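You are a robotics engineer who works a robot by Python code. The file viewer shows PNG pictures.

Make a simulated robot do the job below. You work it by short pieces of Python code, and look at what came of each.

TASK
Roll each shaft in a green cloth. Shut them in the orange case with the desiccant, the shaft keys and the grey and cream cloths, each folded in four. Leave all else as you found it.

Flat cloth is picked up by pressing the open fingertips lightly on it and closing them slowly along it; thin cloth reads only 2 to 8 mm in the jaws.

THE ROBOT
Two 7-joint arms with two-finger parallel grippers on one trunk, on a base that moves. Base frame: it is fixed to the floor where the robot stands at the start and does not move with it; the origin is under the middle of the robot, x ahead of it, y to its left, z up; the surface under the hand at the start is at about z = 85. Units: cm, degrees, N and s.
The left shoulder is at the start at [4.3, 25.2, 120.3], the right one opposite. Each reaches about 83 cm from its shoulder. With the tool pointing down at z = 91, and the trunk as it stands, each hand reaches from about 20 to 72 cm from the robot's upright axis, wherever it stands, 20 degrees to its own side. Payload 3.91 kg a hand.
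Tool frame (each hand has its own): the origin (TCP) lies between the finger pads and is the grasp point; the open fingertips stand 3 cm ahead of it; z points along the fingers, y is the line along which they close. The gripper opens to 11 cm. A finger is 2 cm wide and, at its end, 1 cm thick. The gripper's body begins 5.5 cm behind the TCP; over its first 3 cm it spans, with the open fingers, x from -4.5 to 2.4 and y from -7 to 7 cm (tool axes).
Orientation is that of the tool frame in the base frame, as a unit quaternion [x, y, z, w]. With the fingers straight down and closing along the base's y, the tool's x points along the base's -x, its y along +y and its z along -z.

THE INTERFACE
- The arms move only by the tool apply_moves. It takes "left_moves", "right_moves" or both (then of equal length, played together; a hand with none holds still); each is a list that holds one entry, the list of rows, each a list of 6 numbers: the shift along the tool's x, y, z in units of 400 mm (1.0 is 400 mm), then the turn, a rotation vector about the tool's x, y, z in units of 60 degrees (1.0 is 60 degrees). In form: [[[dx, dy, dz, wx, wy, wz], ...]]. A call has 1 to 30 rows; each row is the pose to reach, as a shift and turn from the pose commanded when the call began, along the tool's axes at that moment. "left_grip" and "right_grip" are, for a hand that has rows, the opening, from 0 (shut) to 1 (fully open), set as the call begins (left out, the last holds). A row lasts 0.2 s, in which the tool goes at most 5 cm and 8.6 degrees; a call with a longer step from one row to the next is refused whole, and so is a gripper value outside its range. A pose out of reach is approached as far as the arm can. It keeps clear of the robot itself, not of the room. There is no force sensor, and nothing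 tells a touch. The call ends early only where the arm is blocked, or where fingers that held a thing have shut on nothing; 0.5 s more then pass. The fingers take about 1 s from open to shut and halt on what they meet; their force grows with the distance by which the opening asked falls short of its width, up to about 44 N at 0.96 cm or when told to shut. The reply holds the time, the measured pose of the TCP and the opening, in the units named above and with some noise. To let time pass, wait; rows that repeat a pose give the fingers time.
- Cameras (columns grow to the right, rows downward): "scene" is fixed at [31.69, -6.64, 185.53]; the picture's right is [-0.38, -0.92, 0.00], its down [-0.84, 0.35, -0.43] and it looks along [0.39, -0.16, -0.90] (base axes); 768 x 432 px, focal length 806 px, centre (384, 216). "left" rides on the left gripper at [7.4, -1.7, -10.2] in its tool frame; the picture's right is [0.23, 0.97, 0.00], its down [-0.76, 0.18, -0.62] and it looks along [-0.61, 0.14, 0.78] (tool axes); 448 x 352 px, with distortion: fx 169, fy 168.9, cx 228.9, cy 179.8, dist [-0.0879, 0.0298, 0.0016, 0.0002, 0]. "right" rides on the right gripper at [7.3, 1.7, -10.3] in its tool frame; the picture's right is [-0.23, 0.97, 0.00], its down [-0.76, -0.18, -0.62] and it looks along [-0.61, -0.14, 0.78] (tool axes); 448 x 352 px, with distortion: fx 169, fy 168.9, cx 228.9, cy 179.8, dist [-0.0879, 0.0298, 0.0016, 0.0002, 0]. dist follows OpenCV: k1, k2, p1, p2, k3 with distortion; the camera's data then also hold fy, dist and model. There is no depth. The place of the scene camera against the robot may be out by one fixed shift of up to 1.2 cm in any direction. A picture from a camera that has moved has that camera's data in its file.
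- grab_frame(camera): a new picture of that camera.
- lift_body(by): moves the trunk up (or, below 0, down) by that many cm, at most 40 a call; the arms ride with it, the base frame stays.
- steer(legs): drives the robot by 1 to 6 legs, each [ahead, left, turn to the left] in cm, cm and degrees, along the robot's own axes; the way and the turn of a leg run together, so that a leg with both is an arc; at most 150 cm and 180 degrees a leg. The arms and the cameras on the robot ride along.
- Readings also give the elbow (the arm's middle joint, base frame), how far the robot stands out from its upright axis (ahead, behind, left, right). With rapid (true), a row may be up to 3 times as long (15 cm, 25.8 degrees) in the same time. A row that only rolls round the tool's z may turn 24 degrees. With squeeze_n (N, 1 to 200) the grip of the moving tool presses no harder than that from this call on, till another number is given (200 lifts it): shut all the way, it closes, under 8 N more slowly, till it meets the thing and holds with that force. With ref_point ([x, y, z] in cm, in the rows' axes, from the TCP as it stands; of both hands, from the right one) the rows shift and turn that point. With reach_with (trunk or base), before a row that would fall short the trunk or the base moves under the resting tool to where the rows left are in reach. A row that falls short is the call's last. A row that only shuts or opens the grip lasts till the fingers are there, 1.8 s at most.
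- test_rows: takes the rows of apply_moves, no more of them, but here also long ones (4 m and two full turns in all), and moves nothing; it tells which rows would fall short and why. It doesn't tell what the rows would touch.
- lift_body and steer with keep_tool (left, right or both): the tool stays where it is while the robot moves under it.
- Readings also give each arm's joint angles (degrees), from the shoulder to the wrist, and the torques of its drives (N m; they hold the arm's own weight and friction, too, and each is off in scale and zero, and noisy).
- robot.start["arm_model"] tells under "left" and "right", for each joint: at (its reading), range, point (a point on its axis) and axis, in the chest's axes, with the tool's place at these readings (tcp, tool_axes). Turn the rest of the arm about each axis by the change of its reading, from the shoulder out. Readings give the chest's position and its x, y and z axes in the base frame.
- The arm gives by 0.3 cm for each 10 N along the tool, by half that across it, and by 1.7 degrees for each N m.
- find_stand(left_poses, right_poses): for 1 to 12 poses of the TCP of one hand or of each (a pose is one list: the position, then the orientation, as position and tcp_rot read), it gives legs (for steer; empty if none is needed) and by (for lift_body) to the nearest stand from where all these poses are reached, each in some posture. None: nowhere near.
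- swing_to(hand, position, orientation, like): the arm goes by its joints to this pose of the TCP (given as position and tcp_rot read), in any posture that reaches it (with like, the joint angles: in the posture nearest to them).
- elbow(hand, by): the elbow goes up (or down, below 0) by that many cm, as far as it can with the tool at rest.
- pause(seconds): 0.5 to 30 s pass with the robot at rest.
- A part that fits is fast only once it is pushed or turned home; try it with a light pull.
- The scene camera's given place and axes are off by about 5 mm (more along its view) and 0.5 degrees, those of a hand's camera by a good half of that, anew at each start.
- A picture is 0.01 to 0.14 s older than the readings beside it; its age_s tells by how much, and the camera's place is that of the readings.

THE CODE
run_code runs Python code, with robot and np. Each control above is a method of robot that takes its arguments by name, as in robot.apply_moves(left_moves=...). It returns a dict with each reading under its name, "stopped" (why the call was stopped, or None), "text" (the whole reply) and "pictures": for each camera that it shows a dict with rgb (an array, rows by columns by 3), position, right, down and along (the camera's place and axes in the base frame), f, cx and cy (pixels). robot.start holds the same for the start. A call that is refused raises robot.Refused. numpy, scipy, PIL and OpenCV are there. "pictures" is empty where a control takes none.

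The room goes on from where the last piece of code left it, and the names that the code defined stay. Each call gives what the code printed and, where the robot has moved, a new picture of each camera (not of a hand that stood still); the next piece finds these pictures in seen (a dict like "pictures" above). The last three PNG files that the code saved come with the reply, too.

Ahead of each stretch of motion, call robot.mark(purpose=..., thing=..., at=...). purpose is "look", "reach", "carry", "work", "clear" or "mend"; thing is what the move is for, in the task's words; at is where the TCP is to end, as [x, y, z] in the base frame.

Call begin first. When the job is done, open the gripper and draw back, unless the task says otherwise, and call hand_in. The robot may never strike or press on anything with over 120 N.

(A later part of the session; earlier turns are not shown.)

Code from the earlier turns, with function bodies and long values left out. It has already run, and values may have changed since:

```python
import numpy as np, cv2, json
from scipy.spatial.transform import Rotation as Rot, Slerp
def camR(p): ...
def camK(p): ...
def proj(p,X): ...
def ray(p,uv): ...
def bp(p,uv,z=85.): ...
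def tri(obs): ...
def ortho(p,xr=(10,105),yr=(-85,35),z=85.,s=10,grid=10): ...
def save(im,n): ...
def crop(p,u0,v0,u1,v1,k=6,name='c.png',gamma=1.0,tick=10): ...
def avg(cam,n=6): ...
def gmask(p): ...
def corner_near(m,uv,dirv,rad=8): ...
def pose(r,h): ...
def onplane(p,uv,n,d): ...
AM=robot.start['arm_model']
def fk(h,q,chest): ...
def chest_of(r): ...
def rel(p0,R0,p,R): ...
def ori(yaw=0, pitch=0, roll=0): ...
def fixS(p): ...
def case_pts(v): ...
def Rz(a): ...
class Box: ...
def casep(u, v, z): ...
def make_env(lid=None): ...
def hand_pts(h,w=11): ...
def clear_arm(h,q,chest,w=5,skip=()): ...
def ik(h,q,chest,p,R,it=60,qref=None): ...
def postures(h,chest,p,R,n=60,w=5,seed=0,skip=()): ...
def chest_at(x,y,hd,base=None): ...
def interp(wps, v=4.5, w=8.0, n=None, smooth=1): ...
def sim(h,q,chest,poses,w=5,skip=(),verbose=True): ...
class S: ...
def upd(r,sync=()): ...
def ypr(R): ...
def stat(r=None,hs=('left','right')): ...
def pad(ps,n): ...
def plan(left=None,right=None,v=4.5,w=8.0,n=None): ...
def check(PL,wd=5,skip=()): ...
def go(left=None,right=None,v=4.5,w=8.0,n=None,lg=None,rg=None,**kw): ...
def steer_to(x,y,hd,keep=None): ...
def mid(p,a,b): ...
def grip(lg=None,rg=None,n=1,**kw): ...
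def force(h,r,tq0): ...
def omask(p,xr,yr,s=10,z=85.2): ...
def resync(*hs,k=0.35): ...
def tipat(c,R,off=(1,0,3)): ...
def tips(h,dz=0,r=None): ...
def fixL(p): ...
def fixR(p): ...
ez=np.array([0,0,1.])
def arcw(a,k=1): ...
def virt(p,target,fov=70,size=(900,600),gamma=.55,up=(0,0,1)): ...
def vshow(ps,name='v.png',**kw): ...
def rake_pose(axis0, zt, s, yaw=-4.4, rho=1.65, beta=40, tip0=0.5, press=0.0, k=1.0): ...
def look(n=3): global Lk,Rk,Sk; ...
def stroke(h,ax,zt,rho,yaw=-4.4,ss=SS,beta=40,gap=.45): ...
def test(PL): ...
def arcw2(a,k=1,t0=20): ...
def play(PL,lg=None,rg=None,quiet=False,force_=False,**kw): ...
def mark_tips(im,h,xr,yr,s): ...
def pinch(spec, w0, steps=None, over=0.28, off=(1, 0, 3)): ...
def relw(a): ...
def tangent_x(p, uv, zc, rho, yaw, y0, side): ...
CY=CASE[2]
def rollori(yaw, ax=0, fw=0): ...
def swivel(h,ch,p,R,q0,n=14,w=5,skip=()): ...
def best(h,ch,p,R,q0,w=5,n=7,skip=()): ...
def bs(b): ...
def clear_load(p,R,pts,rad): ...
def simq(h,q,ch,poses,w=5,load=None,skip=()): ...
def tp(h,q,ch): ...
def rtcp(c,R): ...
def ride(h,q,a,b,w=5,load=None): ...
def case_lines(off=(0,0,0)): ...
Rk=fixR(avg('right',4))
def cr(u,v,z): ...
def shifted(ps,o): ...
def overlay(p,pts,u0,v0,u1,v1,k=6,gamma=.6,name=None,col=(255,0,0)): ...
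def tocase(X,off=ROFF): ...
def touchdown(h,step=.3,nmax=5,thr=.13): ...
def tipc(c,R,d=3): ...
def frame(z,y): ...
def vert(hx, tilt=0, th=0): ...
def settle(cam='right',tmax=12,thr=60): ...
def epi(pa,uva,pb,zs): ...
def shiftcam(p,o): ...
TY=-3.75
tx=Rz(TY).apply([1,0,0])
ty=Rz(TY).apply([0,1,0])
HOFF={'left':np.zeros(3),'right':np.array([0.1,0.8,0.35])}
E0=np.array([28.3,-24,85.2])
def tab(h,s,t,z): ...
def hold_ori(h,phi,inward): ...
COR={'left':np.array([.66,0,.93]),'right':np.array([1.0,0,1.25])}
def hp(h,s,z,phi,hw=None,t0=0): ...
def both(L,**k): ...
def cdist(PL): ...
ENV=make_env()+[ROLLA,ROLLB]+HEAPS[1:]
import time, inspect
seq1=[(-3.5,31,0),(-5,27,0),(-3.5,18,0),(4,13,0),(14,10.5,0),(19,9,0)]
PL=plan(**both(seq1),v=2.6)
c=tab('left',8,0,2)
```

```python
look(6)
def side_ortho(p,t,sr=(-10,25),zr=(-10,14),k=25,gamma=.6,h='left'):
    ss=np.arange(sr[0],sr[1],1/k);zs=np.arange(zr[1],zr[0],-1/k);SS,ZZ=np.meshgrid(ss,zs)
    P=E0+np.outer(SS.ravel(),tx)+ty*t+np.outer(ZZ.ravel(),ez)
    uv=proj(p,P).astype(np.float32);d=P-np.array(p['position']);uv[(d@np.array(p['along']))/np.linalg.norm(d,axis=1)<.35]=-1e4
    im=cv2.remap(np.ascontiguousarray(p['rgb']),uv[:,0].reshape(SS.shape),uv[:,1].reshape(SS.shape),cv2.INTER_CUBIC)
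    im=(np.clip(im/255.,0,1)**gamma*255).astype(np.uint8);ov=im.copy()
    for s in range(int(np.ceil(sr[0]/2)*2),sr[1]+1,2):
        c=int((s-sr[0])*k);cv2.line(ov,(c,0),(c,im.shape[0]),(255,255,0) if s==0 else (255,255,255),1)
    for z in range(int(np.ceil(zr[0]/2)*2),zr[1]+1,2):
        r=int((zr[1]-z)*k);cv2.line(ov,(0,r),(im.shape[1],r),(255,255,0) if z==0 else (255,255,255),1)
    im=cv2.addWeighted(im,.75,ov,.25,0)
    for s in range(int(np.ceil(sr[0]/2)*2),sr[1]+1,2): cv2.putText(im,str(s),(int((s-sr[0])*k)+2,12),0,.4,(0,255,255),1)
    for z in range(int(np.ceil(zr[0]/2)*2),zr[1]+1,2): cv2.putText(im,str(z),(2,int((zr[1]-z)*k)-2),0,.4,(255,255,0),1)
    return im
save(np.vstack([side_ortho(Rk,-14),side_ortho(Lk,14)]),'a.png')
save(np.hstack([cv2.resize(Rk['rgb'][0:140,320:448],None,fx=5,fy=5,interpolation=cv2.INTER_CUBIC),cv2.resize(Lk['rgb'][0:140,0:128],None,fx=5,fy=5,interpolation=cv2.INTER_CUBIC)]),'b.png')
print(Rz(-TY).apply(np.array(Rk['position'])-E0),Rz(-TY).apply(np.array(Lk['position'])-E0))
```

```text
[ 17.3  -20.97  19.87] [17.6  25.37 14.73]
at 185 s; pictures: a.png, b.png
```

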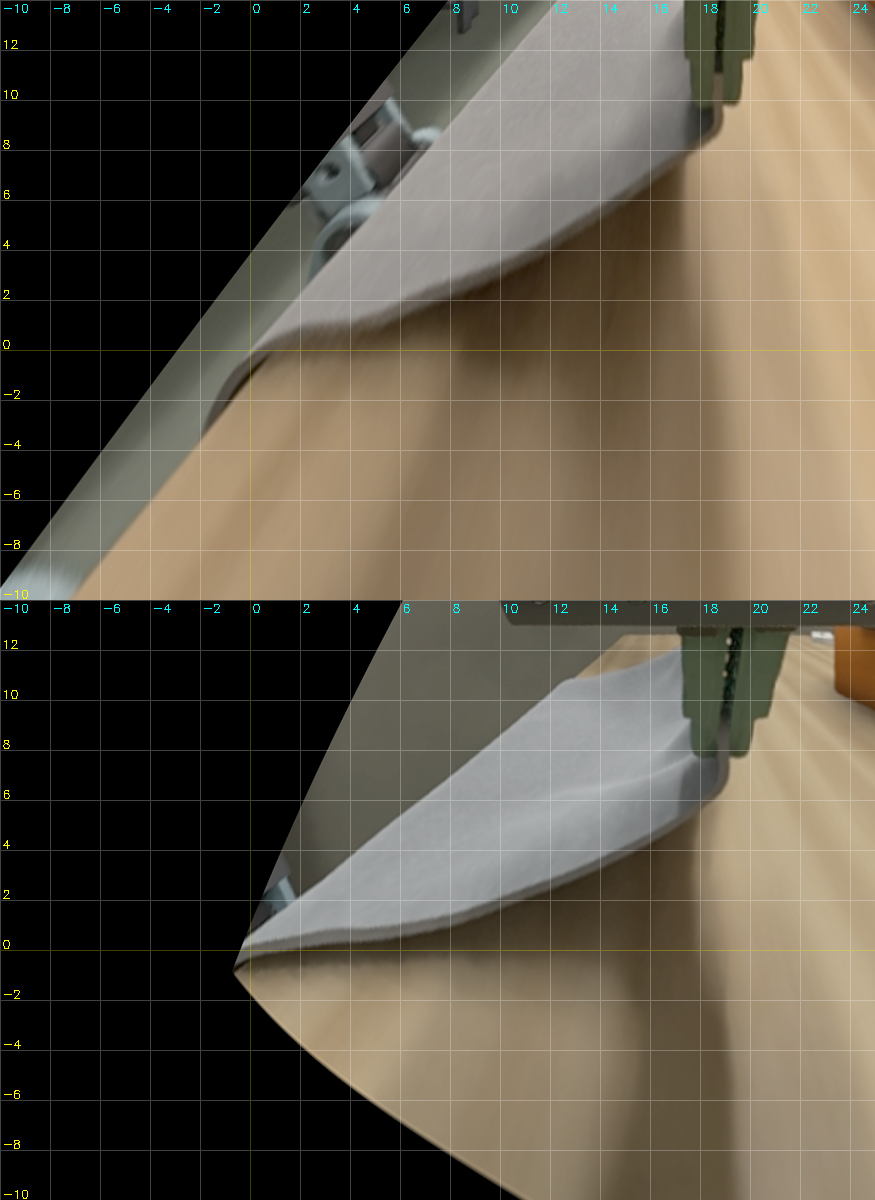

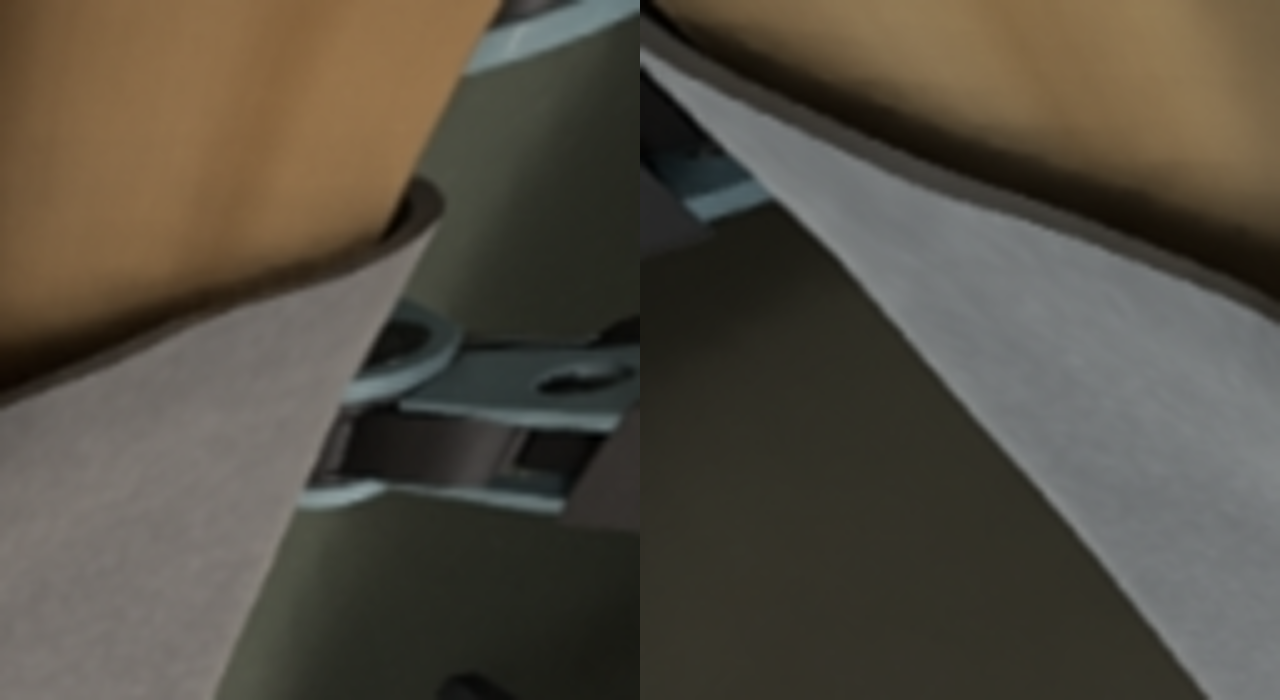

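```python
PLa=plan(**both([(22,9,0)]),v=1.6)
c0=dict(S.cmd)
for h in PLa: S.cmd[h]=PLa[h][-1]
PLb=plan(**both([(17,11,10),(11,11.5,30),(4.5,8.5,55),(1,5.2,68)]),v=2.6,w=7)
S.cmd.update(c0)
PL={h:PLa[h]+PLb[h] for h in PLa};print(len(PL['left']),cdist(PL));check(PL,.3)
robot.mark(purpose='work',thing='grey cloth',at=[float(x) for x in PL['right'][-1][0]])
play(PL)
look(4)
save(np.vstack([side_ortho(Rk,-13.4,sr=(-10,20),zr=(-6,10),k=30),side_ortho(Lk,14,sr=(-10,20),zr=(-6,10),k=30)]),'a.png')
print(Rz(-TY).apply(np.array(Rk['position'])-E0),Rz(-TY).apply(np.array(Lk['position'])-E0))
```

```text
13 [27.2 27.2 27.2 27.2 27.2 27.2 27.2 27.2 27.2 27.2 27.2 27.2 27.2]
left q [ 65.  56. -91. 129. -29. -39.   9.] elbow [  7.  29. 106.] worst (5.6, 'body', 'table', 11) err 0.0
right q [  70.   44. -102.  135.  -26.  -87.    9.] elbow [ 11. -69. 103.] worst (3.5, 'upper', 'wall', 9) err 0.0
t 187.6 stopped None base [-12.56, -22.14, 0.0] out [45.0, 28.0, 58.0, 53.0]
  left [ 28.99 -10.49  90.96] dev [-0.14  0.    0.13] [-0.2  0.3 -0. ] w 0.26 elb [6.79, 29.02, 105.9] q [67, 56, -93, 129, -29, -39, 10] (5.8, 'cam', 'table')
  right [ 27.13 -36.    91.4 ] dev [-0.13 -0.01  0.12] [-0.2  0.2 -0.1] w 0.26 elb [10.99, -68.61, 103.41] q [70, 44, -102, 136, -26, -88, 8] (4.0, 'upper', 'wall')
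[ -9.23 -20.95   8.13] [-4.8  25.4   6.14]
at 188 s; pictures: scene, right, left, a.png
```

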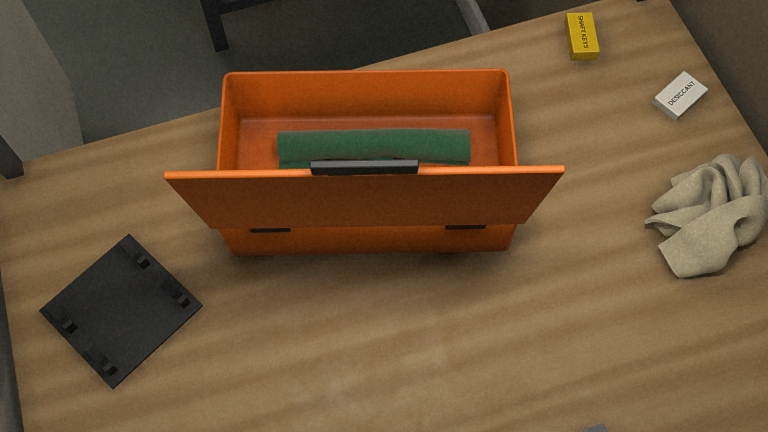

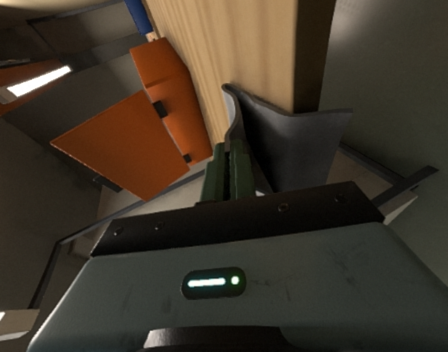

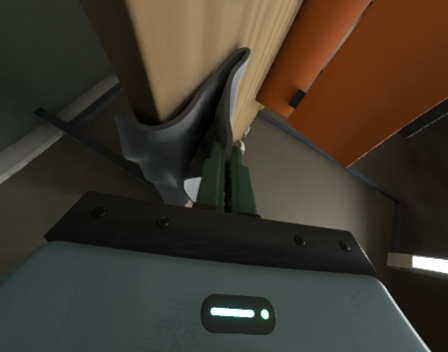

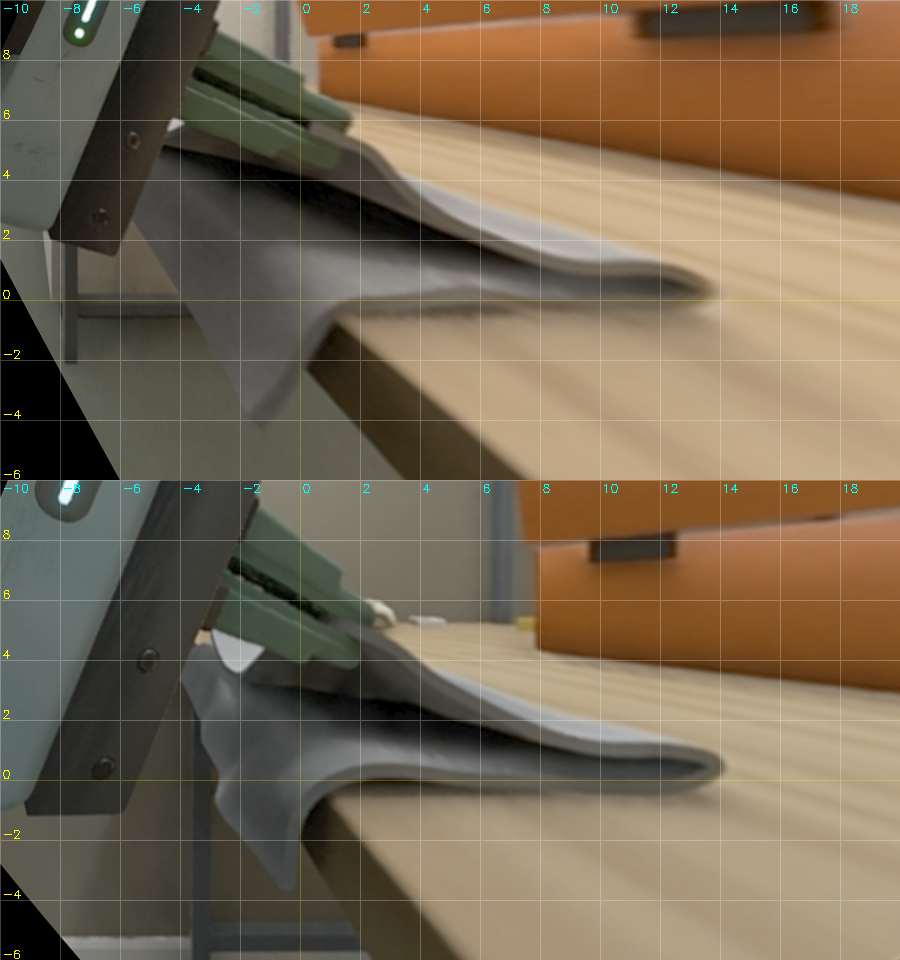

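```python
PL=plan(**both([(-1.2,3.3,73),(-3.0,1.6,78)]),v=1.8,w=7);print(len(PL['left']),cdist(PL));check(PL,2.5)
robot.mark(purpose='work',thing='grey cloth',at=[float(x) for x in PL['right'][-1][0]])
play(PL)
look(4)
save(np.vstack([side_ortho(Rk,-14.1,sr=(-10,20),zr=(-6,8),k=30),side_ortho(Lk,15,sr=(-10,20),zr=(-6,8),k=30)]),'a.png')
print(Rz(-TY).apply(np.array(Rk['position'])-E0),Rz(-TY).apply(np.array(Lk['position'])-E0))
```

```text
4 [27.2 27.2 27.2 27.2]
left q [ 52.  55. -91. 124. -60. -42.  21.] elbow [  3.  29. 102.] worst (5.6, 'cam', 'table', 0) err 0.0
right q [  62.   41. -109.  129.  -49.  -92.   14.] elbow [  9. -67. 100.] worst (4.2, 'upper', 'wall', 0) err 0.0
t 189.1 stopped None base [-12.56, -22.14, 0.0] out [41.0, 28.0, 57.0, 52.0]
  left [ 24.89 -10.26  87.06] dev [-0.19 -0.03  0.02] [-0.1 -0.2 -0. ] w 0.26 elb [2.7, 28.5, 101.89] q [51, 55, -90, 125, -61, -42, 21] (7.2, 'cam', 'table')
  right [ 23.06 -35.68  87.56] dev [-0.14  0.04  0.12] [ 0.2  0.  -0.2] w 0.26 elb [8.5, -67.3, 99.51] q [61, 41, -109, 129, -49, -92, 13] (5.1, 'upper', 'wall')
[-13.54 -20.9    2.71] [-8.93 25.35  1.41]
at 189 s; pictures: scene, right, left, a.png
```

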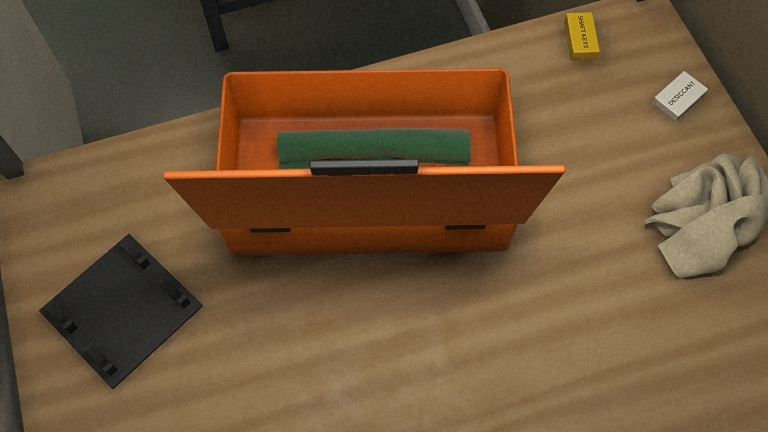

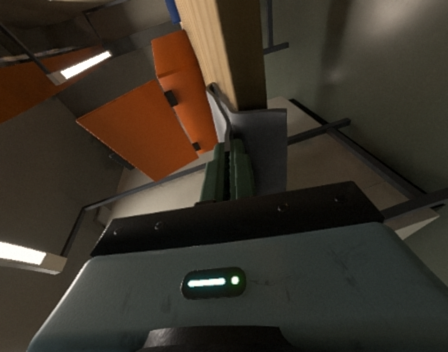

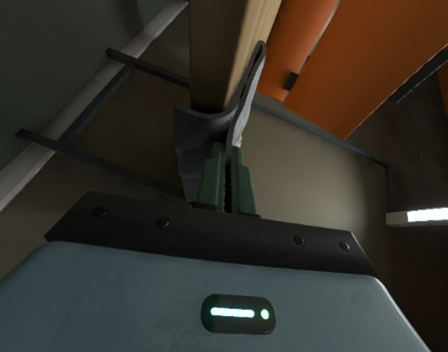

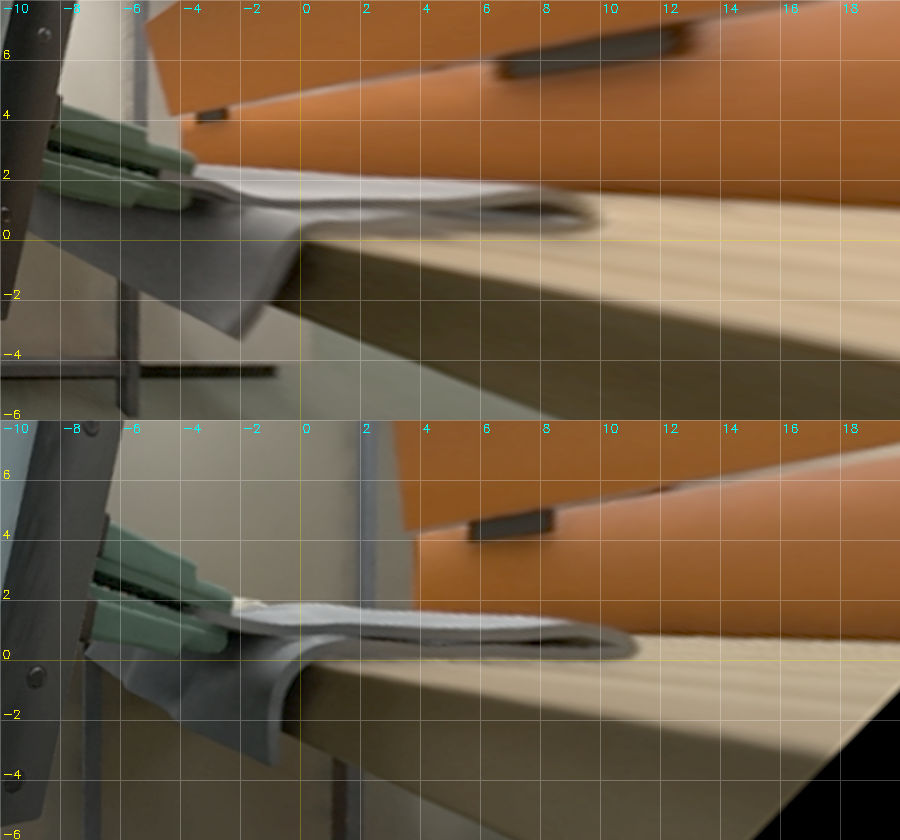

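```python
print([B.name for B in ENV]); print(AM['right']['range'])
def back(h,d): p,R=S.cmd[h];return (p-R.apply([0,0,d]),R)
Rp=ori(180+TY)
cpin=tab('right',3.4,.4,0)
WR=[back('right',4),(tab('right',-6,-10,10),Rz(TY)*Rot.from_euler('y',-50,degrees=True)*ori(115,5)),(tipc(cpin+ez*9,Rp),Rp),(tipc(cpin+ez*.6,Rp),Rp)]
ch=chest_of(S.r);q=S.r['right_joint angles']
P_=plan(right=WR)['right'];print(len(P_));q1=sim('right',q,ch,P_,8)
# in the case
def layori(tilt,yaw=CY): return Rz(yaw)*Rot.from_euler('x',tilt,degrees=True)*ori(180)
print(layori(45).apply([0,0,1]),layori(45).apply([1,0,0]))
for st in [(17,-29,12),(17,-29,0),(20,-30,5),(14,-29,15)]:
  ch2=chest_at(*st)
  for (v,z,tl) in [(-8,24,20),(12,14,10),(9,7,30),(5,2.5,45)]:
    R=layori(tl);p=tipc(cr(-3.4,v,z),R)
    o=postures('right',ch2,p,R,n=14,w=2)
    o=sorted(o,key=lambda a:-(min(a[3][0],4)+min(a[2],15)/15))
    print(st,v,z,tl,len(o),(o[0][0].round(),o[0][1].round(),round(o[0][2]),o[0][3]) if o else None)
```

```text
['cab', 'wall', 'table', 'post', 'post', 'cfar', 'cnear', 'cleft', 'cright', 'lid', 'tab', 'rollA', 'rollB', 'cream']
[[-66.0, 170.0], [-23.0, 147.0], [-147.0, 147.0], [2.0, 144.0], [-164.0, 164.0], [-115.0, 115.0], [-172.0, 172.0]]
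18
right q [ 123.    3. -130.   92.  106.  -52.  -98.] elbow [ 24. -47. 126.] worst (4.6, 'upper', 'wall', 0) err 1.2
[ 0.26  0.66 -0.71] [ 0.93 -0.37 -0.  ]
(17, -29, 12) -8 24 20 7 (array([ 144.,   32., -125.,   90.,  -56.,   57.,   77.]), array([ 54., -63., 136.]), 22, (7.0, 'body', 'lid'))
(17, -29, 12) 12 14 10 0 None
(17, -29, 12) 9 7 30 8 (array([ 125.,   -0., -147.,   59.,  -17.,   30.,   51.]), array([ 58., -44., 127.]), 0, (-0.9, 'fore', 'lid'))
(17, -29, 12) 5 2.5 45 9 (array([ 115.,   19., -132.,   75.,  -36.,   10.,   49.]), array([ 60., -54., 121.]), 15, (1.5, 'fore', 'lid'))
(17, -29, 0) -8 24 20 6 (array([ 142.,   11., -129.,   74.,  -39.,   56.,   63.]), array([ 50., -58., 137.]), 18, (7.0, 'body', 'lid'))
(17, -29, 0) 12 14 10 0 None
(17, -29, 0) 9 7 30 8 (array([  88.,  -23.,  -18.,   25.,   29.,  -72., -132.]), array([ 51., -40., 112.]), 0, (-5.7, 'fore', 'lid'))
(17, -29, 0) 5 2.5 45 9 (array([ 112.,   -2., -136.,   55.,   -4.,   21.,   22.]), array([ 55., -51., 120.]), 11, (-1.7, 'fore', 'lid'))
(20, -30, 5) -8 24 20 5 (array([ 145.,   21., -126.,   88.,  -50.,   54.,   75.]), array([ 54., -62., 137.]), 21, (7.0, 'body', 'lid'))
(20, -30, 5) 12 14 10 0 None
(20, -30, 5) 9 7 30 8 (array([  90.,    1.,  -70.,   55.,   70.,  -66., -105.]), array([ 58., -50., 110.]), 24, (-2.3, 'fore', 'lid'))
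(20, -30, 5) 5 2.5 45 9 (array([ 114.,    9., -131.,   73.,  -39.,   11.,   53.]), array([ 60., -55., 121.]), 16, (1.6, 'fore', 'lid'))
(14, -29, 15) -8 24 20 6 (array([ 143.,   34., -126.,   85.,  -55.,   59.,   74.]), array([ 53., -62., 135.]), 21, (7.0, 'body', 'lid'))
(14, -29, 15) 12 14 10 0 None
(14, -29, 15) 9 7 30 8 (array([  94.,   13.,  -74.,   53.,   80.,  -62., -108.]), array([ 57., -49., 112.]), 36, (-2.8, 'fore', 'lid'))
(14, -29, 15) 5 2.5 45 9 (array([ 113.,   21., -132.,   70.,  -28.,   13.,   40.]), array([ 58., -54., 121.]), 15, (0.6, 'fore', 'lid'))
at 189 s; pictures: none, as the robot has not moved
```

```python
t,Rm,pts,_=fk('right',S.r['right_joint angles'],chest_of(S.r));print(np.linalg.norm(t-pts[5]),np.linalg.norm(pts[3]-pts[5]),np.linalg.norm(pts[3]-pts[1]))
def layori(tilt,lean=0,yaw=CY): return Rz(yaw)*Rot.from_euler('x',tilt,degrees=True)*Rot.from_euler('y',lean,degrees=True)*ori(180)
print(Rz(-CY).apply(layori(30,10).apply([0,0,1])))
q0=np.array([100,20,-85,60,90,-55,-105.])
t0=time.time()
for st in [(17,-29,12),(20,-32,12),(20,-35,20),(21,-33,5)]:
  ch2=chest_at(*st)
  for vf in(-5,0):
   for tl in (30,42):
    for ln in(0,10):
      o=[]
      for (v,z) in[(vf+11,13),(vf,2.2)]:
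        R=layori(tl,ln);p=tipc(cr(-3.4,v,z),R);b=best('right',ch2,p,R,q0,3)
        o.append(None if b is None else (b[0].round().astype(int).tolist(),round(b[2]),b[3]))
      print(st,vf,tl,ln,o)
print(time.time()-t0)
```

```text
19.000289399735 30.865194426577418 33.414069631382745
[-0.17  0.49 -0.85]
(17, -29, 12) -5 30 0 [([128, 13, -130, 70, 133, -36, -110], 17, (3.0, 'fore', 'lid')), ([118, 30, -129, 88, 106, -27, -99], 18, (2.5, 'body', 'cnear'))]
(17, -29, 12) -5 30 10 [([121, 13, -122, 59, 141, -49, -124], 23, (3.2, 'fore', 'lid')), ([116, 29, -128, 79, 134, -34, -127], 19, (2.1, 'cam', 'cfar'))]
(17, -29, 12) -5 42 0 [([111, 26, -102, 79, 99, -37, -98], 45, (3.4, 'fore', 'lid')), ([114, 37, -127, 92, 104, -15, -103], 20, (0.4, 'neck', 'cright'))]
(17, -29, 12) -5 42 10 [([118, 21, -117, 68, 141, -37, -129], 23, (4.8, 'fore', 'lid')), ([109, 37, -119, 83, 135, -28, -138], 28, (0.4, 'neck', 'cright'))]
(17, -29, 12) 0 30 0 [([123, 4, -127, 55, 135, -42, -113], 20, (0.6, 'fore', 'lid')), ([115, 23, -125, 79, 110, -30, -101], 22, (2.4, 'fore', 'lid'))]
(17, -29, 12) 0 30 10 [([116, 2, -120, 40, 143, -56, -127], 21, (-1.2, 'fore', 'lid')), ([113, 21, -125, 69, 136, -37, -127], 22, (2.1, 'cam', 'cfar'))]
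(17, -29, 12) 0 42 0 [([121, 12, -124, 66, 132, -27, -114], 23, (1.3, 'fore', 'lid')), ([116, 26, -132, 84, 122, -11, -113], 15, (2.5, 'body', 'cnear'))]
(17, -29, 12) 0 42 10 [([110, 13, -104, 54, 129, -45, -126], 35, (1.6, 'fore', 'lid')), ([107, 29, -117, 74, 136, -29, -136], 28, (1.8, 'cam', 'cfar'))]
(20, -32, 12) -5 30 0 [([130, 9, -132, 75, 131, -33, -102], 15, (4.3, 'body', 'lid')), ([109, 33, -114, 93, 85, -37, -84], 33, (2.5, 'body', 'cnear'))]
(20, -32, 12) -5 30 10 [([123, 11, -123, 65, 140, -44, -117], 24, (5.4, 'fore', 'lid')), ([119, 26, -130, 85, 131, -29, -119], 17, (2.1, 'cam', 'cfar'))]
(20, -32, 12) -5 42 0 [([123, 19, -122, 83, 109, -24, -91], 25, (3.8, 'body', 'lid')), ([105, 39, -113, 97, 76, -24, -80], 34, (0.4, 'neck', 'cright'))]
(20, -32, 12) -5 42 10 [([120, 19, -119, 74, 138, -32, -122], 26, (5.4, 'body', 'lid')), ([111, 35, -123, 89, 130, -21, -128], 24, (0.4, 'neck', 'cright'))]
(20, -32, 12) 0 30 0 [([125, 1, -128, 60, 133, -39, -106], 19, (2.6, 'fore', 'lid')), ([118, 19, -129, 84, 104, -26, -89], 18, (2.5, 'body', 'cnear'))]
(20, -32, 12) 0 30 10 [([118, 2, -121, 48, 142, -51, -121], 22, (1.9, 'fore', 'lid')), ([115, 19, -127, 75, 133, -32, -120], 20, (2.1, 'cam', 'cfar'))]
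(20, -32, 12) 0 42 0 [([111, 15, -103, 71, 97, -37, -92], 38, (3.4, 'fore', 'lid')), ([104, 30, -111, 89, 80, -24, -82], 36, (2.5, 'body', 'cnear'))]
(20, -32, 12) 0 42 10 [([116, 10, -116, 60, 140, -36, -124], 24, (4.2, 'fore', 'lid')), ([109, 27, -120, 80, 132, -23, -127], 27, (1.8, 'cam', 'cfar'))]
(20, -35, 20) -5 30 0 [([128, 20, -125, 81, 111, -36, -86], 22, (4.3, 'body', 'lid')), ([111, 40, -117, 99, 78, -36, -72], 30, (2.5, 'body', 'cnear'))]
(20, -35, 20) -5 30 10 [([127, 19, -128, 73, 138, -39, -111], 19, (5.9, 'body', 'lid')), ([116, 37, -125, 92, 113, -30, -102], 22, (2.1, 'cam', 'cfar'))]
(20, -35, 20) -5 42 0 [([129, 24, -130, 89, 101, -19, -77], 17, (3.8, 'body', 'lid')), ([117, 40, -131, 103, 54, -15, -47], 16, (0.4, 'neck', 'cright'))]
(20, -35, 20) -5 42 10 [([124, 26, -125, 81, 135, -26, -115], 22, (5.4, 'body', 'lid')), ([116, 40, -130, 96, 125, -14, -118], 17, (0.4, 'neck', 'cright'))]
(20, -35, 20) 0 30 0 [([123, 12, -121, 67, 116, -41, -92], 26, (4.3, 'body', 'lid')), ([110, 31, -115, 90, 83, -36, -75], 32, (2.5, 'body', 'cnear'))]
(20, -35, 20) 0 30 10 [([122, 10, -125, 58, 140, -45, -114], 22, (5.0, 'fore', 'lid')), ([113, 29, -122, 82, 116, -32, -104], 25, (2.1, 'cam', 'cfar'))]
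(20, -35, 20) 0 42 0 [([124, 17, -124, 77, 108, -23, -85], 23, (3.8, 'body', 'lid')), ([118, 31, -132, 95, 61, -13, -49], 15, (2.5, 'body', 'cnear'))]
(20, -35, 20) 0 42 10 [([120, 18, -121, 69, 138, -30, -117], 26, (5.4, 'body', 'lid')), ([113, 33, -127, 87, 128, -16, -119], 20, (1.8, 'cam', 'cfar'))]
(21, -33, 5) -5 30 0 [([126, -1, -127, 65, 132, -37, -106], 20, (3.3, 'fore', 'lid')), ([118, 16, -128, 86, 103, -26, -91], 19, (2.5, 'body', 'cnear'))]
(21, -33, 5) -5 30 10 [([115, 2, -109, 54, 127, -53, -116], 25, (3.7, 'fore', 'lid')), ([115, 16, -126, 77, 132, -33, -121], 21, (2.1, 'cam', 'cfar'))]
(21, -33, 5) -5 42 0 [([119, 9, -116, 75, 112, -28, -97], 31, (3.8, 'body', 'lid')), ([104, 28, -111, 91, 82, -25, -86], 36, (0.4, 'neck', 'cright'))]
(21, -33, 5) -5 42 10 [([117, 8, -115, 65, 138, -36, -124], 26, (5.4, 'body', 'lid')), ([109, 24, -119, 82, 131, -24, -129], 28, (0.4, 'neck', 'cright'))]
(21, -33, 5) 0 30 0 [([120, -10, -124, 46, 134, -45, -111], 13, (-0.1, 'fore', 'lid')), ([114, 9, -124, 76, 108, -30, -95], 23, (2.5, 'body', 'cnear'))]
(21, -33, 5) 0 30 10 [([113, -14, -117, 27, 142, -60, -127], 9, (-2.7, 'fore', 'lid')), ([112, 8, -123, 66, 134, -37, -122], 24, (2.1, 'cam', 'cfar'))]
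(21, -33, 5) 0 42 0 [([115, 0, -112, 60, 116, -32, -103], 23, (1.7, 'fore', 'lid')), ([113, 14, -126, 81, 102, -14, -92], 21, (2.5, 'body', 'cnear'))]
(21, -33, 5) 0 42 10 [([109, -1, -103, 48, 127, -45, -123], 22, (2.1, 'fore', 'lid')), ([107, 16, -117, 72, 133, -27, -129], 30, (1.8, 'cam', 'cfar'))]
1.1128616333007812
at 189 s; pictures: none, as the robot has not moved
```

```python
def simv(h,P_,w=5,q=None,ch=None):
    q=S.r[h+'_joint angles'] if q is None else q;ch=ch or chest_of(S.r)
    for i,(p,R) in enumerate(P_):
        q,ep,er=ik(h,q,ch,p,R);pts=fk(h,q,ch)[2]
        print(i,p.round(0),q.round(0).astype(int).tolist(),round(ep+er/5,1),clear_arm(h,q,ch,w),round(np.linalg.norm(pts[5]-pts[1])))
    return q
def fwd(phi,R): return Rz(TY)*Rot.from_euler('y',-phi,degrees=True)*R
WR=[back('right',3.6),(tab('right',-7,-11,7),fwd(62,ori(98,8))),(tab('right',-2,-6,13),fwd(25,ori(125,4))),(tipc(cpin+ez*9,Rp),Rp)]
WL=[back('left',3.6),(tab('left',-8,17,6),fwd(72,ori(-90,30))),(tab('left',-7,21,9),fwd(62,ori(-90,32)))]
PA=plan(left=WL[:1],right=WR[:1],v=1.9)
c0=dict(S.cmd)
for h in PA: S.cmd[h]=PA[h][-1]
PB=plan(left=WL[1:],right=WR[1:]);S.cmd.update(c0)
PL={h:[S.cmd[h]]+PA[h]+PB[h] for h in PA}
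simv('right',PL['right'],8);check({'left':PL['left']},3);test(PL)
```

```text
0 [ 23. -36.  87.] [61, 42, -109, 129, -49, -91, 13] 0.0 (5.1, 'upper', 'wall') 33
1 [ 21. -36.  88.] [60, 42, -110, 131, -51, -93, 12] 0.0 (4.8, 'upper', 'wall') 32
2 [ 20. -36.  88.] [58, 42, -111, 133, -54, -96, 11] 0.0 (4.6, 'upper', 'wall') 31
3 [ 20. -35.  90.] [61, 41, -108, 139, -42, -98, 3] 0.0 (5.3, 'upper', 'wall') 28
4 [ 21. -34.  92.] [64, 39, -102, 143, -28, -102, -3] 0.0 (6.6, 'upper', 'wall') 26
5 [ 21. -33.  93.] [68, 36, -98, 144, -14, -104, -7] 0.5 (8.1, 'upper', 'wall') 26
6 [ 22. -32.  94.] [79, 34, -99, 144, 3, -104, -5] 0.5 (9.3, 'upper', 'wall') 26
7 [ 23. -32.  95.] [82, 34, -94, 143, 17, -103, -9] 0.0 (9.6, 'upper', 'wall') 26
8 [ 24. -31.  96.] [85, 32, -89, 141, 30, -102, -14] 0.0 (10.5, 'upper', 'wall') 27
9 [ 25. -30.  97.] [88, 30, -85, 136, 42, -101, -19] 0.0 (11.5, 'upper', 'wall') 30
10 [ 26. -29.  98.] [91, 28, -82, 131, 52, -101, -25] 0.0 (12.8, 'upper', 'wall') 32
11 [ 27. -28.  98.] [93, 27, -81, 127, 57, -99, -33] 0.0 (13.4, 'upper', 'wall') 34
12 [ 27. -28.  98.] [94, 26, -81, 123, 61, -97, -42] 0.0 (13.8, 'upper', 'wall') 36
13 [ 28. -27.  98.] [95, 25, -81, 120, 65, -95, -50] 0.0 (14.5, 'upper', 'wall') 37
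14 [ 29. -26.  98.] [95, 23, -82, 115, 68, -94, -59] 0.0 (15.4, 'upper', 'wall') 39
15 [ 30. -25.  98.] [96, 22, -82, 111, 71, -93, -68] 0.0 (16.4, 'upper', 'wall') 41
16 [ 30. -25.  98.] [97, 19, -82, 106, 75, -94, -78] 0.0 (17.6, 'upper', 'wall') 43
17 [ 31. -24.  98.] [98, 17, -83, 101, 77, -94, -87] 0.0 (17.8, 'body', 'table') 45
18 [ 32. -23.  98.] [99, 14, -83, 96, 80, -95, -96] 0.0 (17.1, 'finger', 'rollA') 47
left q [ 63.  78. -90. 143. -27. -31.  12.] elbow [ -2.  35. 113.] worst (7.0, 'cam', 'table', 0) err 0.0
right hand would fall short: row 6, 7, 8, 9 (row 6: joint 4 at its end (1 is at the shoulder); short by 0.9 cm and 4.0 degrees; another posture of the arm reaches the last pose; with reach_with the robot looks for a place from which the rows are in reach)
at 190 s; pictures: scene
```

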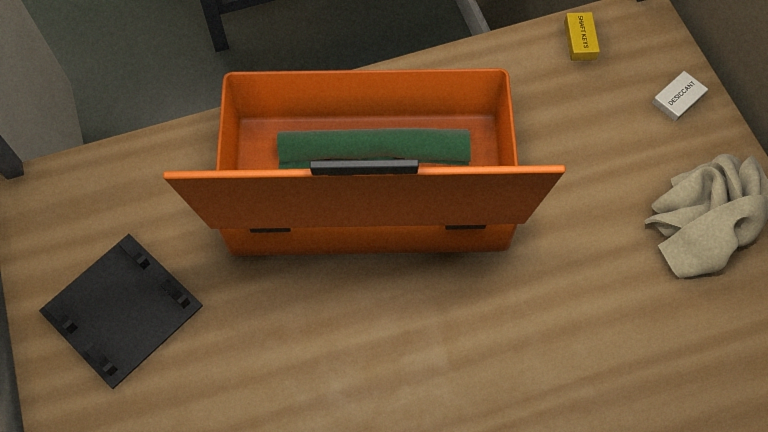

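```python
WR=[back('right',3.3),(tab('right',-4.5,-11,6.5),fwd(64,ori(98,8))),(tab('right',0,-6,12.5),fwd(26,ori(125,4))),(tipc(cpin+ez*9,Rp),Rp)]
WL=[back('left',3.3),(tab('left',-5,17,6),fwd(70,ori(-90,30))),(tab('left',-3,22,9),fwd(58,ori(-90,32)))]
PA=plan(left=WL[:1],right=WR[:1],v=1.9)
c0=dict(S.cmd)
for h in PA: S.cmd[h]=PA[h][-1]
PB=plan(left=WL[1:],right=WR[1:]);S.cmd.update(c0)
PL={h:PA[h]+PB[h] for h in PA}
check(PL,5);test(PL)
robot.mark(purpose='clear',thing='grey cloth',at=[float(x) for x in WR[0][0]])
grip(2.2,2.2,quiet=True)
play(PA,quiet=True)
robot.mark(purpose='reach',thing='grey cloth',at=[float(x) for x in WR[-1][0]])
play(PB,rg=8)
look(4)
save(np.hstack([ortho(Rk,(20,46),(-44,-4),85.8,s=18,grid=2),ortho(Lk,(20,46),(-44,-4),85.8,s=18,grid=2)]),'a.png')
```

```text
left q [ 74.  76. -93. 137. -10. -26.   4.] elbow [  0.  35. 114.] worst (8.4, 'cam', 'table', 0) err 0.0
right q [ 95.  14. -79.  96.  77. -98. -97.] elbow [ 24. -53. 113.] worst (4.6, 'upper', 'wall', 1) err 0.0
every row is in reach
t 194.7 stopped None base [-12.56, -22.14, 0.0] out [55.0, 28.0, 63.0, 37.0]
  left [26.6  -1.88 94.29] dev [-0.15 -0.03  0.09] [-0.1 -0.1  0. ] w 2.18 elb [-0.0, 34.61, 113.61] q [72, 76, -91, 138, -9, -26, 4] (9.0, 'finger', 'rollA')
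  right [ 31.68 -23.02  97.63] dev [-0.14  0.    0.08] [-0.  -0.1  0.3] w 8.03 elb [23.5, -52.49, 112.62] q [95, 14, -79, 96, 77, -99, -97] (17.2, 'finger', 'rollA')
at 195 s; pictures: scene, right, left, a.png
```

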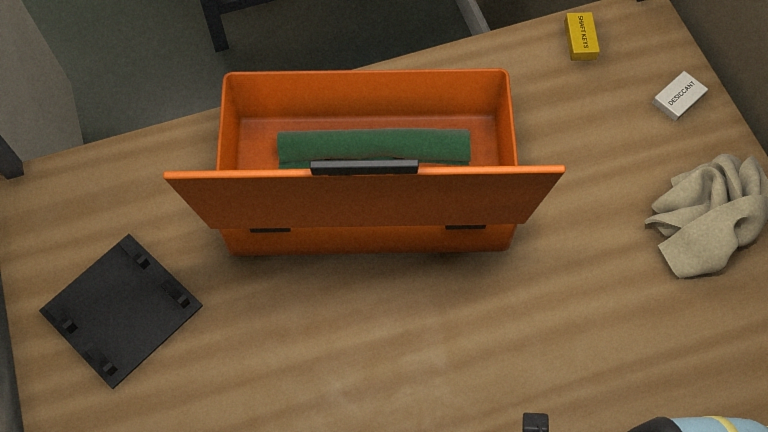

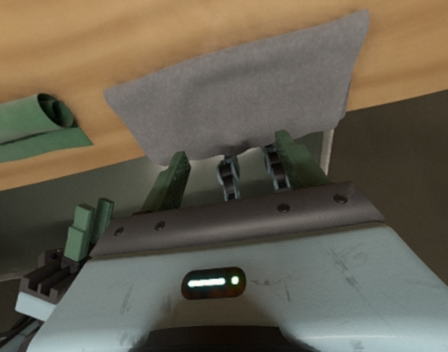

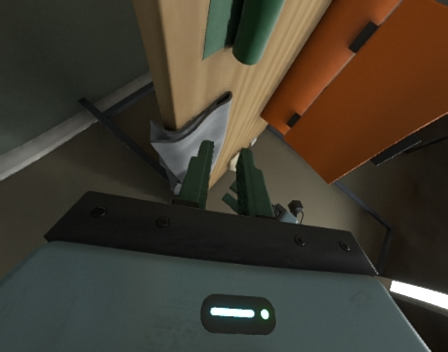

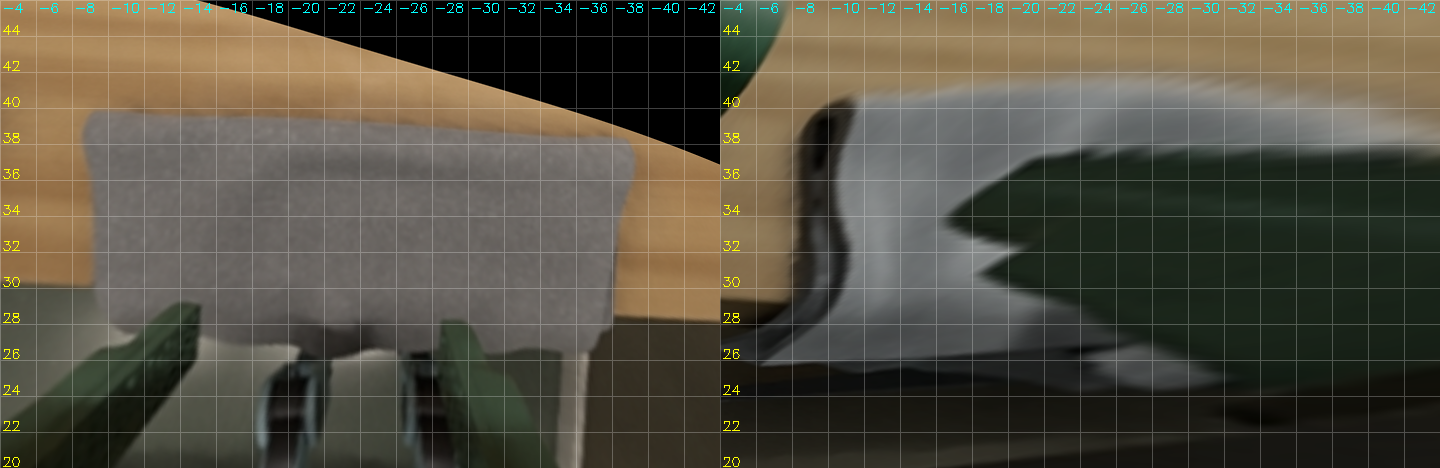

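```python
vshow([(Lk,tab('left',3,5,0))],'v0.png',fov=60,size=(800,450))
cp=tab('right',3.7,.2,0);cp[2]=86.1
robot.mark(purpose='reach',thing='grey cloth',at=[float(x) for x in tipc(cp,Rp)])
go(right=[(tipc(cp+ez*1.2,Rp),Rp)],v=3.5,quiet=True)
zc=pinch({'right':(cp,Rp,(0,0,0))},8,steps=[6.5,5.0],over=.2,off=(0,0,3))
look(4)
vshow([(Lk,tab('left',3,3,1)),(Rk,tab('left',5,0,1))],'v.png',fov=70,size=(900,500))
```

```text
contact {'right': np.float64(86.04)} {'right': np.float64(0.14000000000001478)}
t 203.0 stopped None base [-12.56, -22.14, 0.0] out [55.0, 28.0, 63.0, 36.0]
  right [ 31.98 -23.19  89.01] dev [-0.13  0.05  0.17] [-0.1  0.   0.1] w 5.06 elb [22.2, -52.51, 108.39] q [88, 14, -84, 92, 69, -91, -100] (9.4, 'body', 'table')
at 203 s; pictures: scene, right, v0.png, v.png
```

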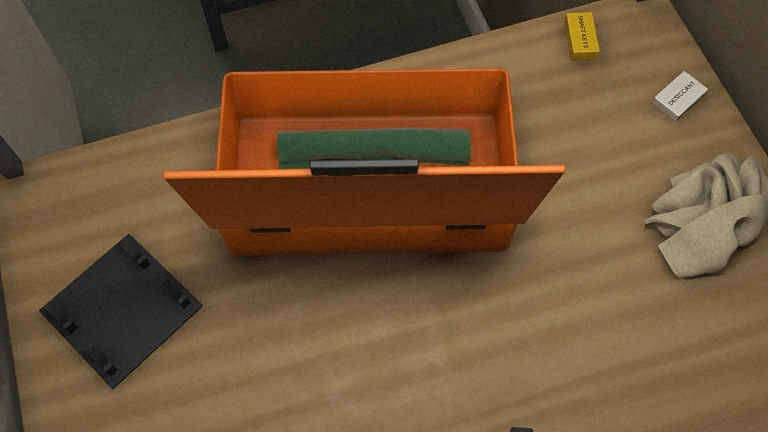

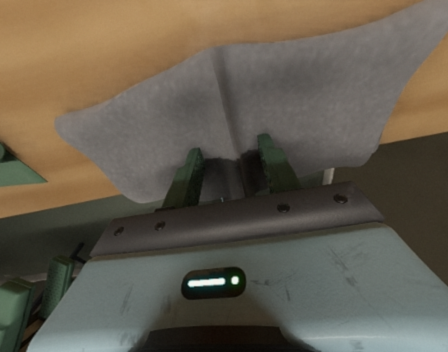

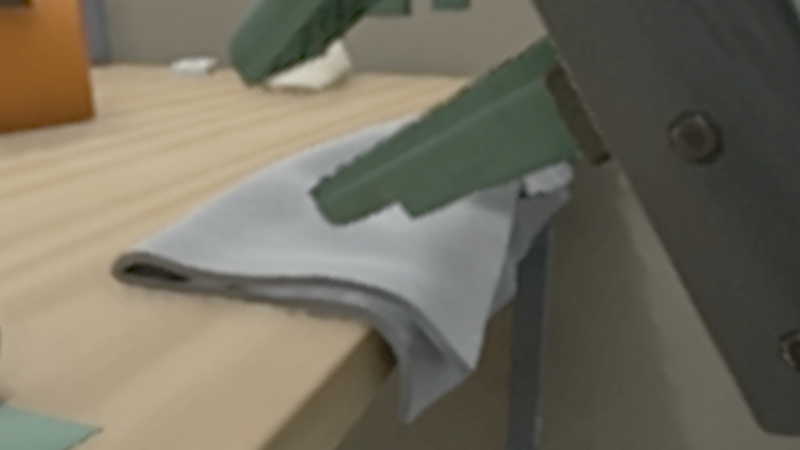

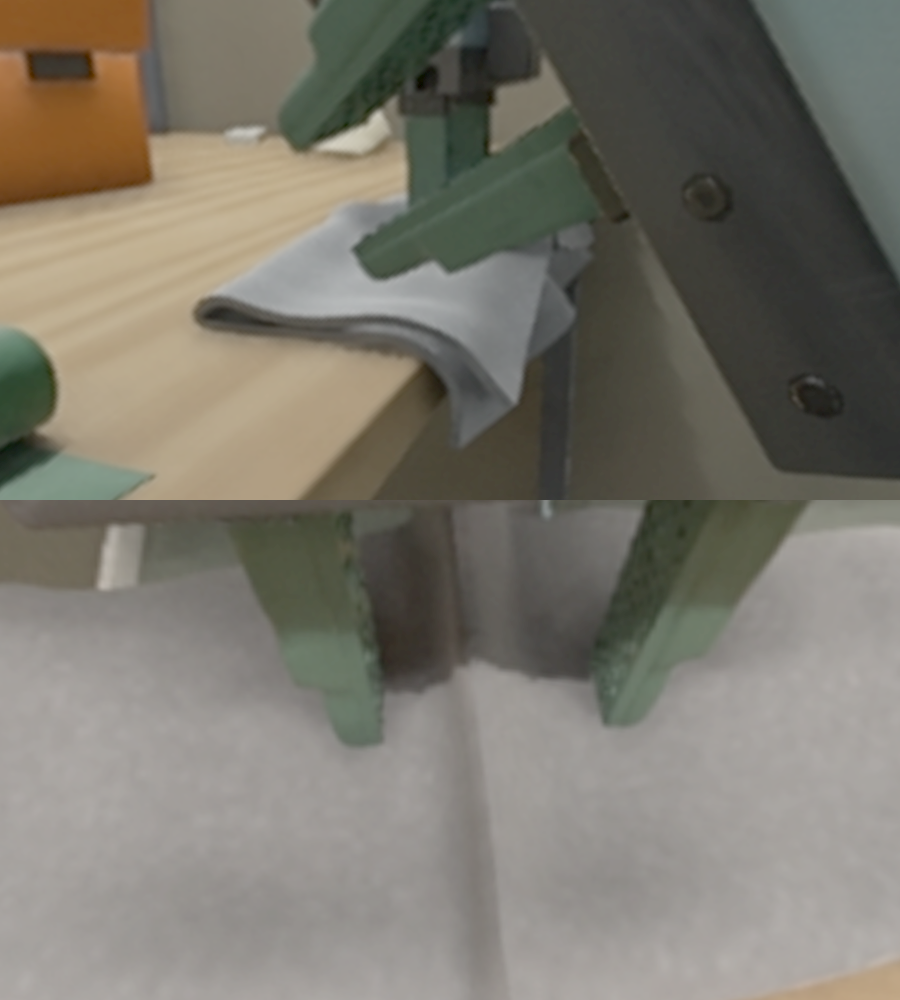

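```python
for w_ in (3.4,1.9,0): grip(rg=w_,quiet=True)
stat(hs=['right'])
look(4)
vshow([(Lk,tab('left',3,3,1)),(Rk,tab('left',5,0,1))],'v.png',fov=70,size=(900,500))
```

```text
t 205.4 stopped None base [-12.56, -22.14, 0.0] out [55.0, 28.0, 63.0, 36.0]
  right [ 32.01 -23.17  89.05] dev [-0.1   0.07  0.21] [-0.1 -0.2  0.2] w 0.86 elb [22.19, -52.41, 108.41] q [88, 14, -84, 92, 69, -91, -100] (9.5, 'body', 'table')
at 205 s; pictures: scene, right, v.png
```

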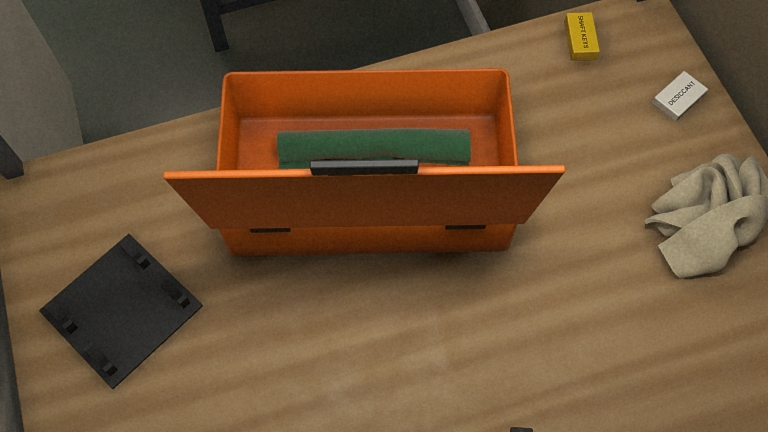

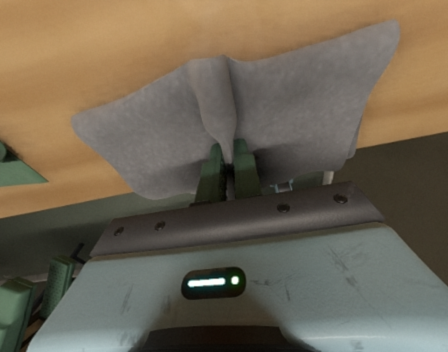

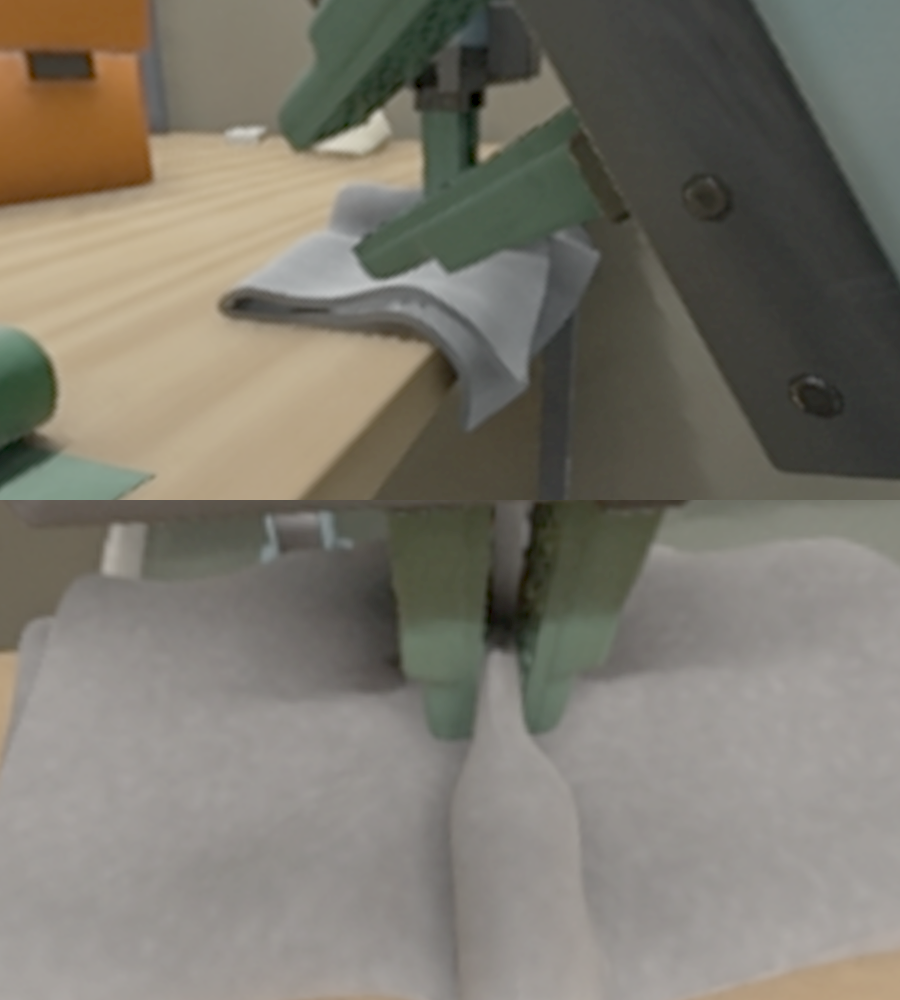

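```python
W=[(tipc(tab('right',5.5,.2,3.5),Rp),Rp),(tipc(tab('right',8,.2,9),Rp),Rp),(tipc(tab('right',9,.2,15),Rp),Rp)]
robot.mark(purpose='work',thing='grey cloth',at=[float(x) for x in W[-1][0]])
PL=plan(right=W,v=2.2);check(PL,1);play(PL)
look(4)
vshow([(Lk,tab('left',9,0,10)),(Rk,tab('left',9,0,9))],'v.png',fov=70,size=(900,600))
```

```text
right q [ 102.   11.  -75.   83.   81. -102. -106.] elbow [ 24. -51. 116.] worst (11.0, 'body', 'table', 0) err 0.0
t 207.4 stopped None base [-12.56, -22.14, 0.0] out [60.0, 28.0, 63.0, 36.0]
  right [ 37.28 -23.54 103.64] dev [-0.11  0.05  0.09] [-0.5 -0.3  0.1] w 0.86 elb [24.41, -50.79, 116.6] q [102, 11, -75, 83, 81, -102, -106] (15.7, 'cam', 'lid')
at 208 s; pictures: scene, right, v.png
```

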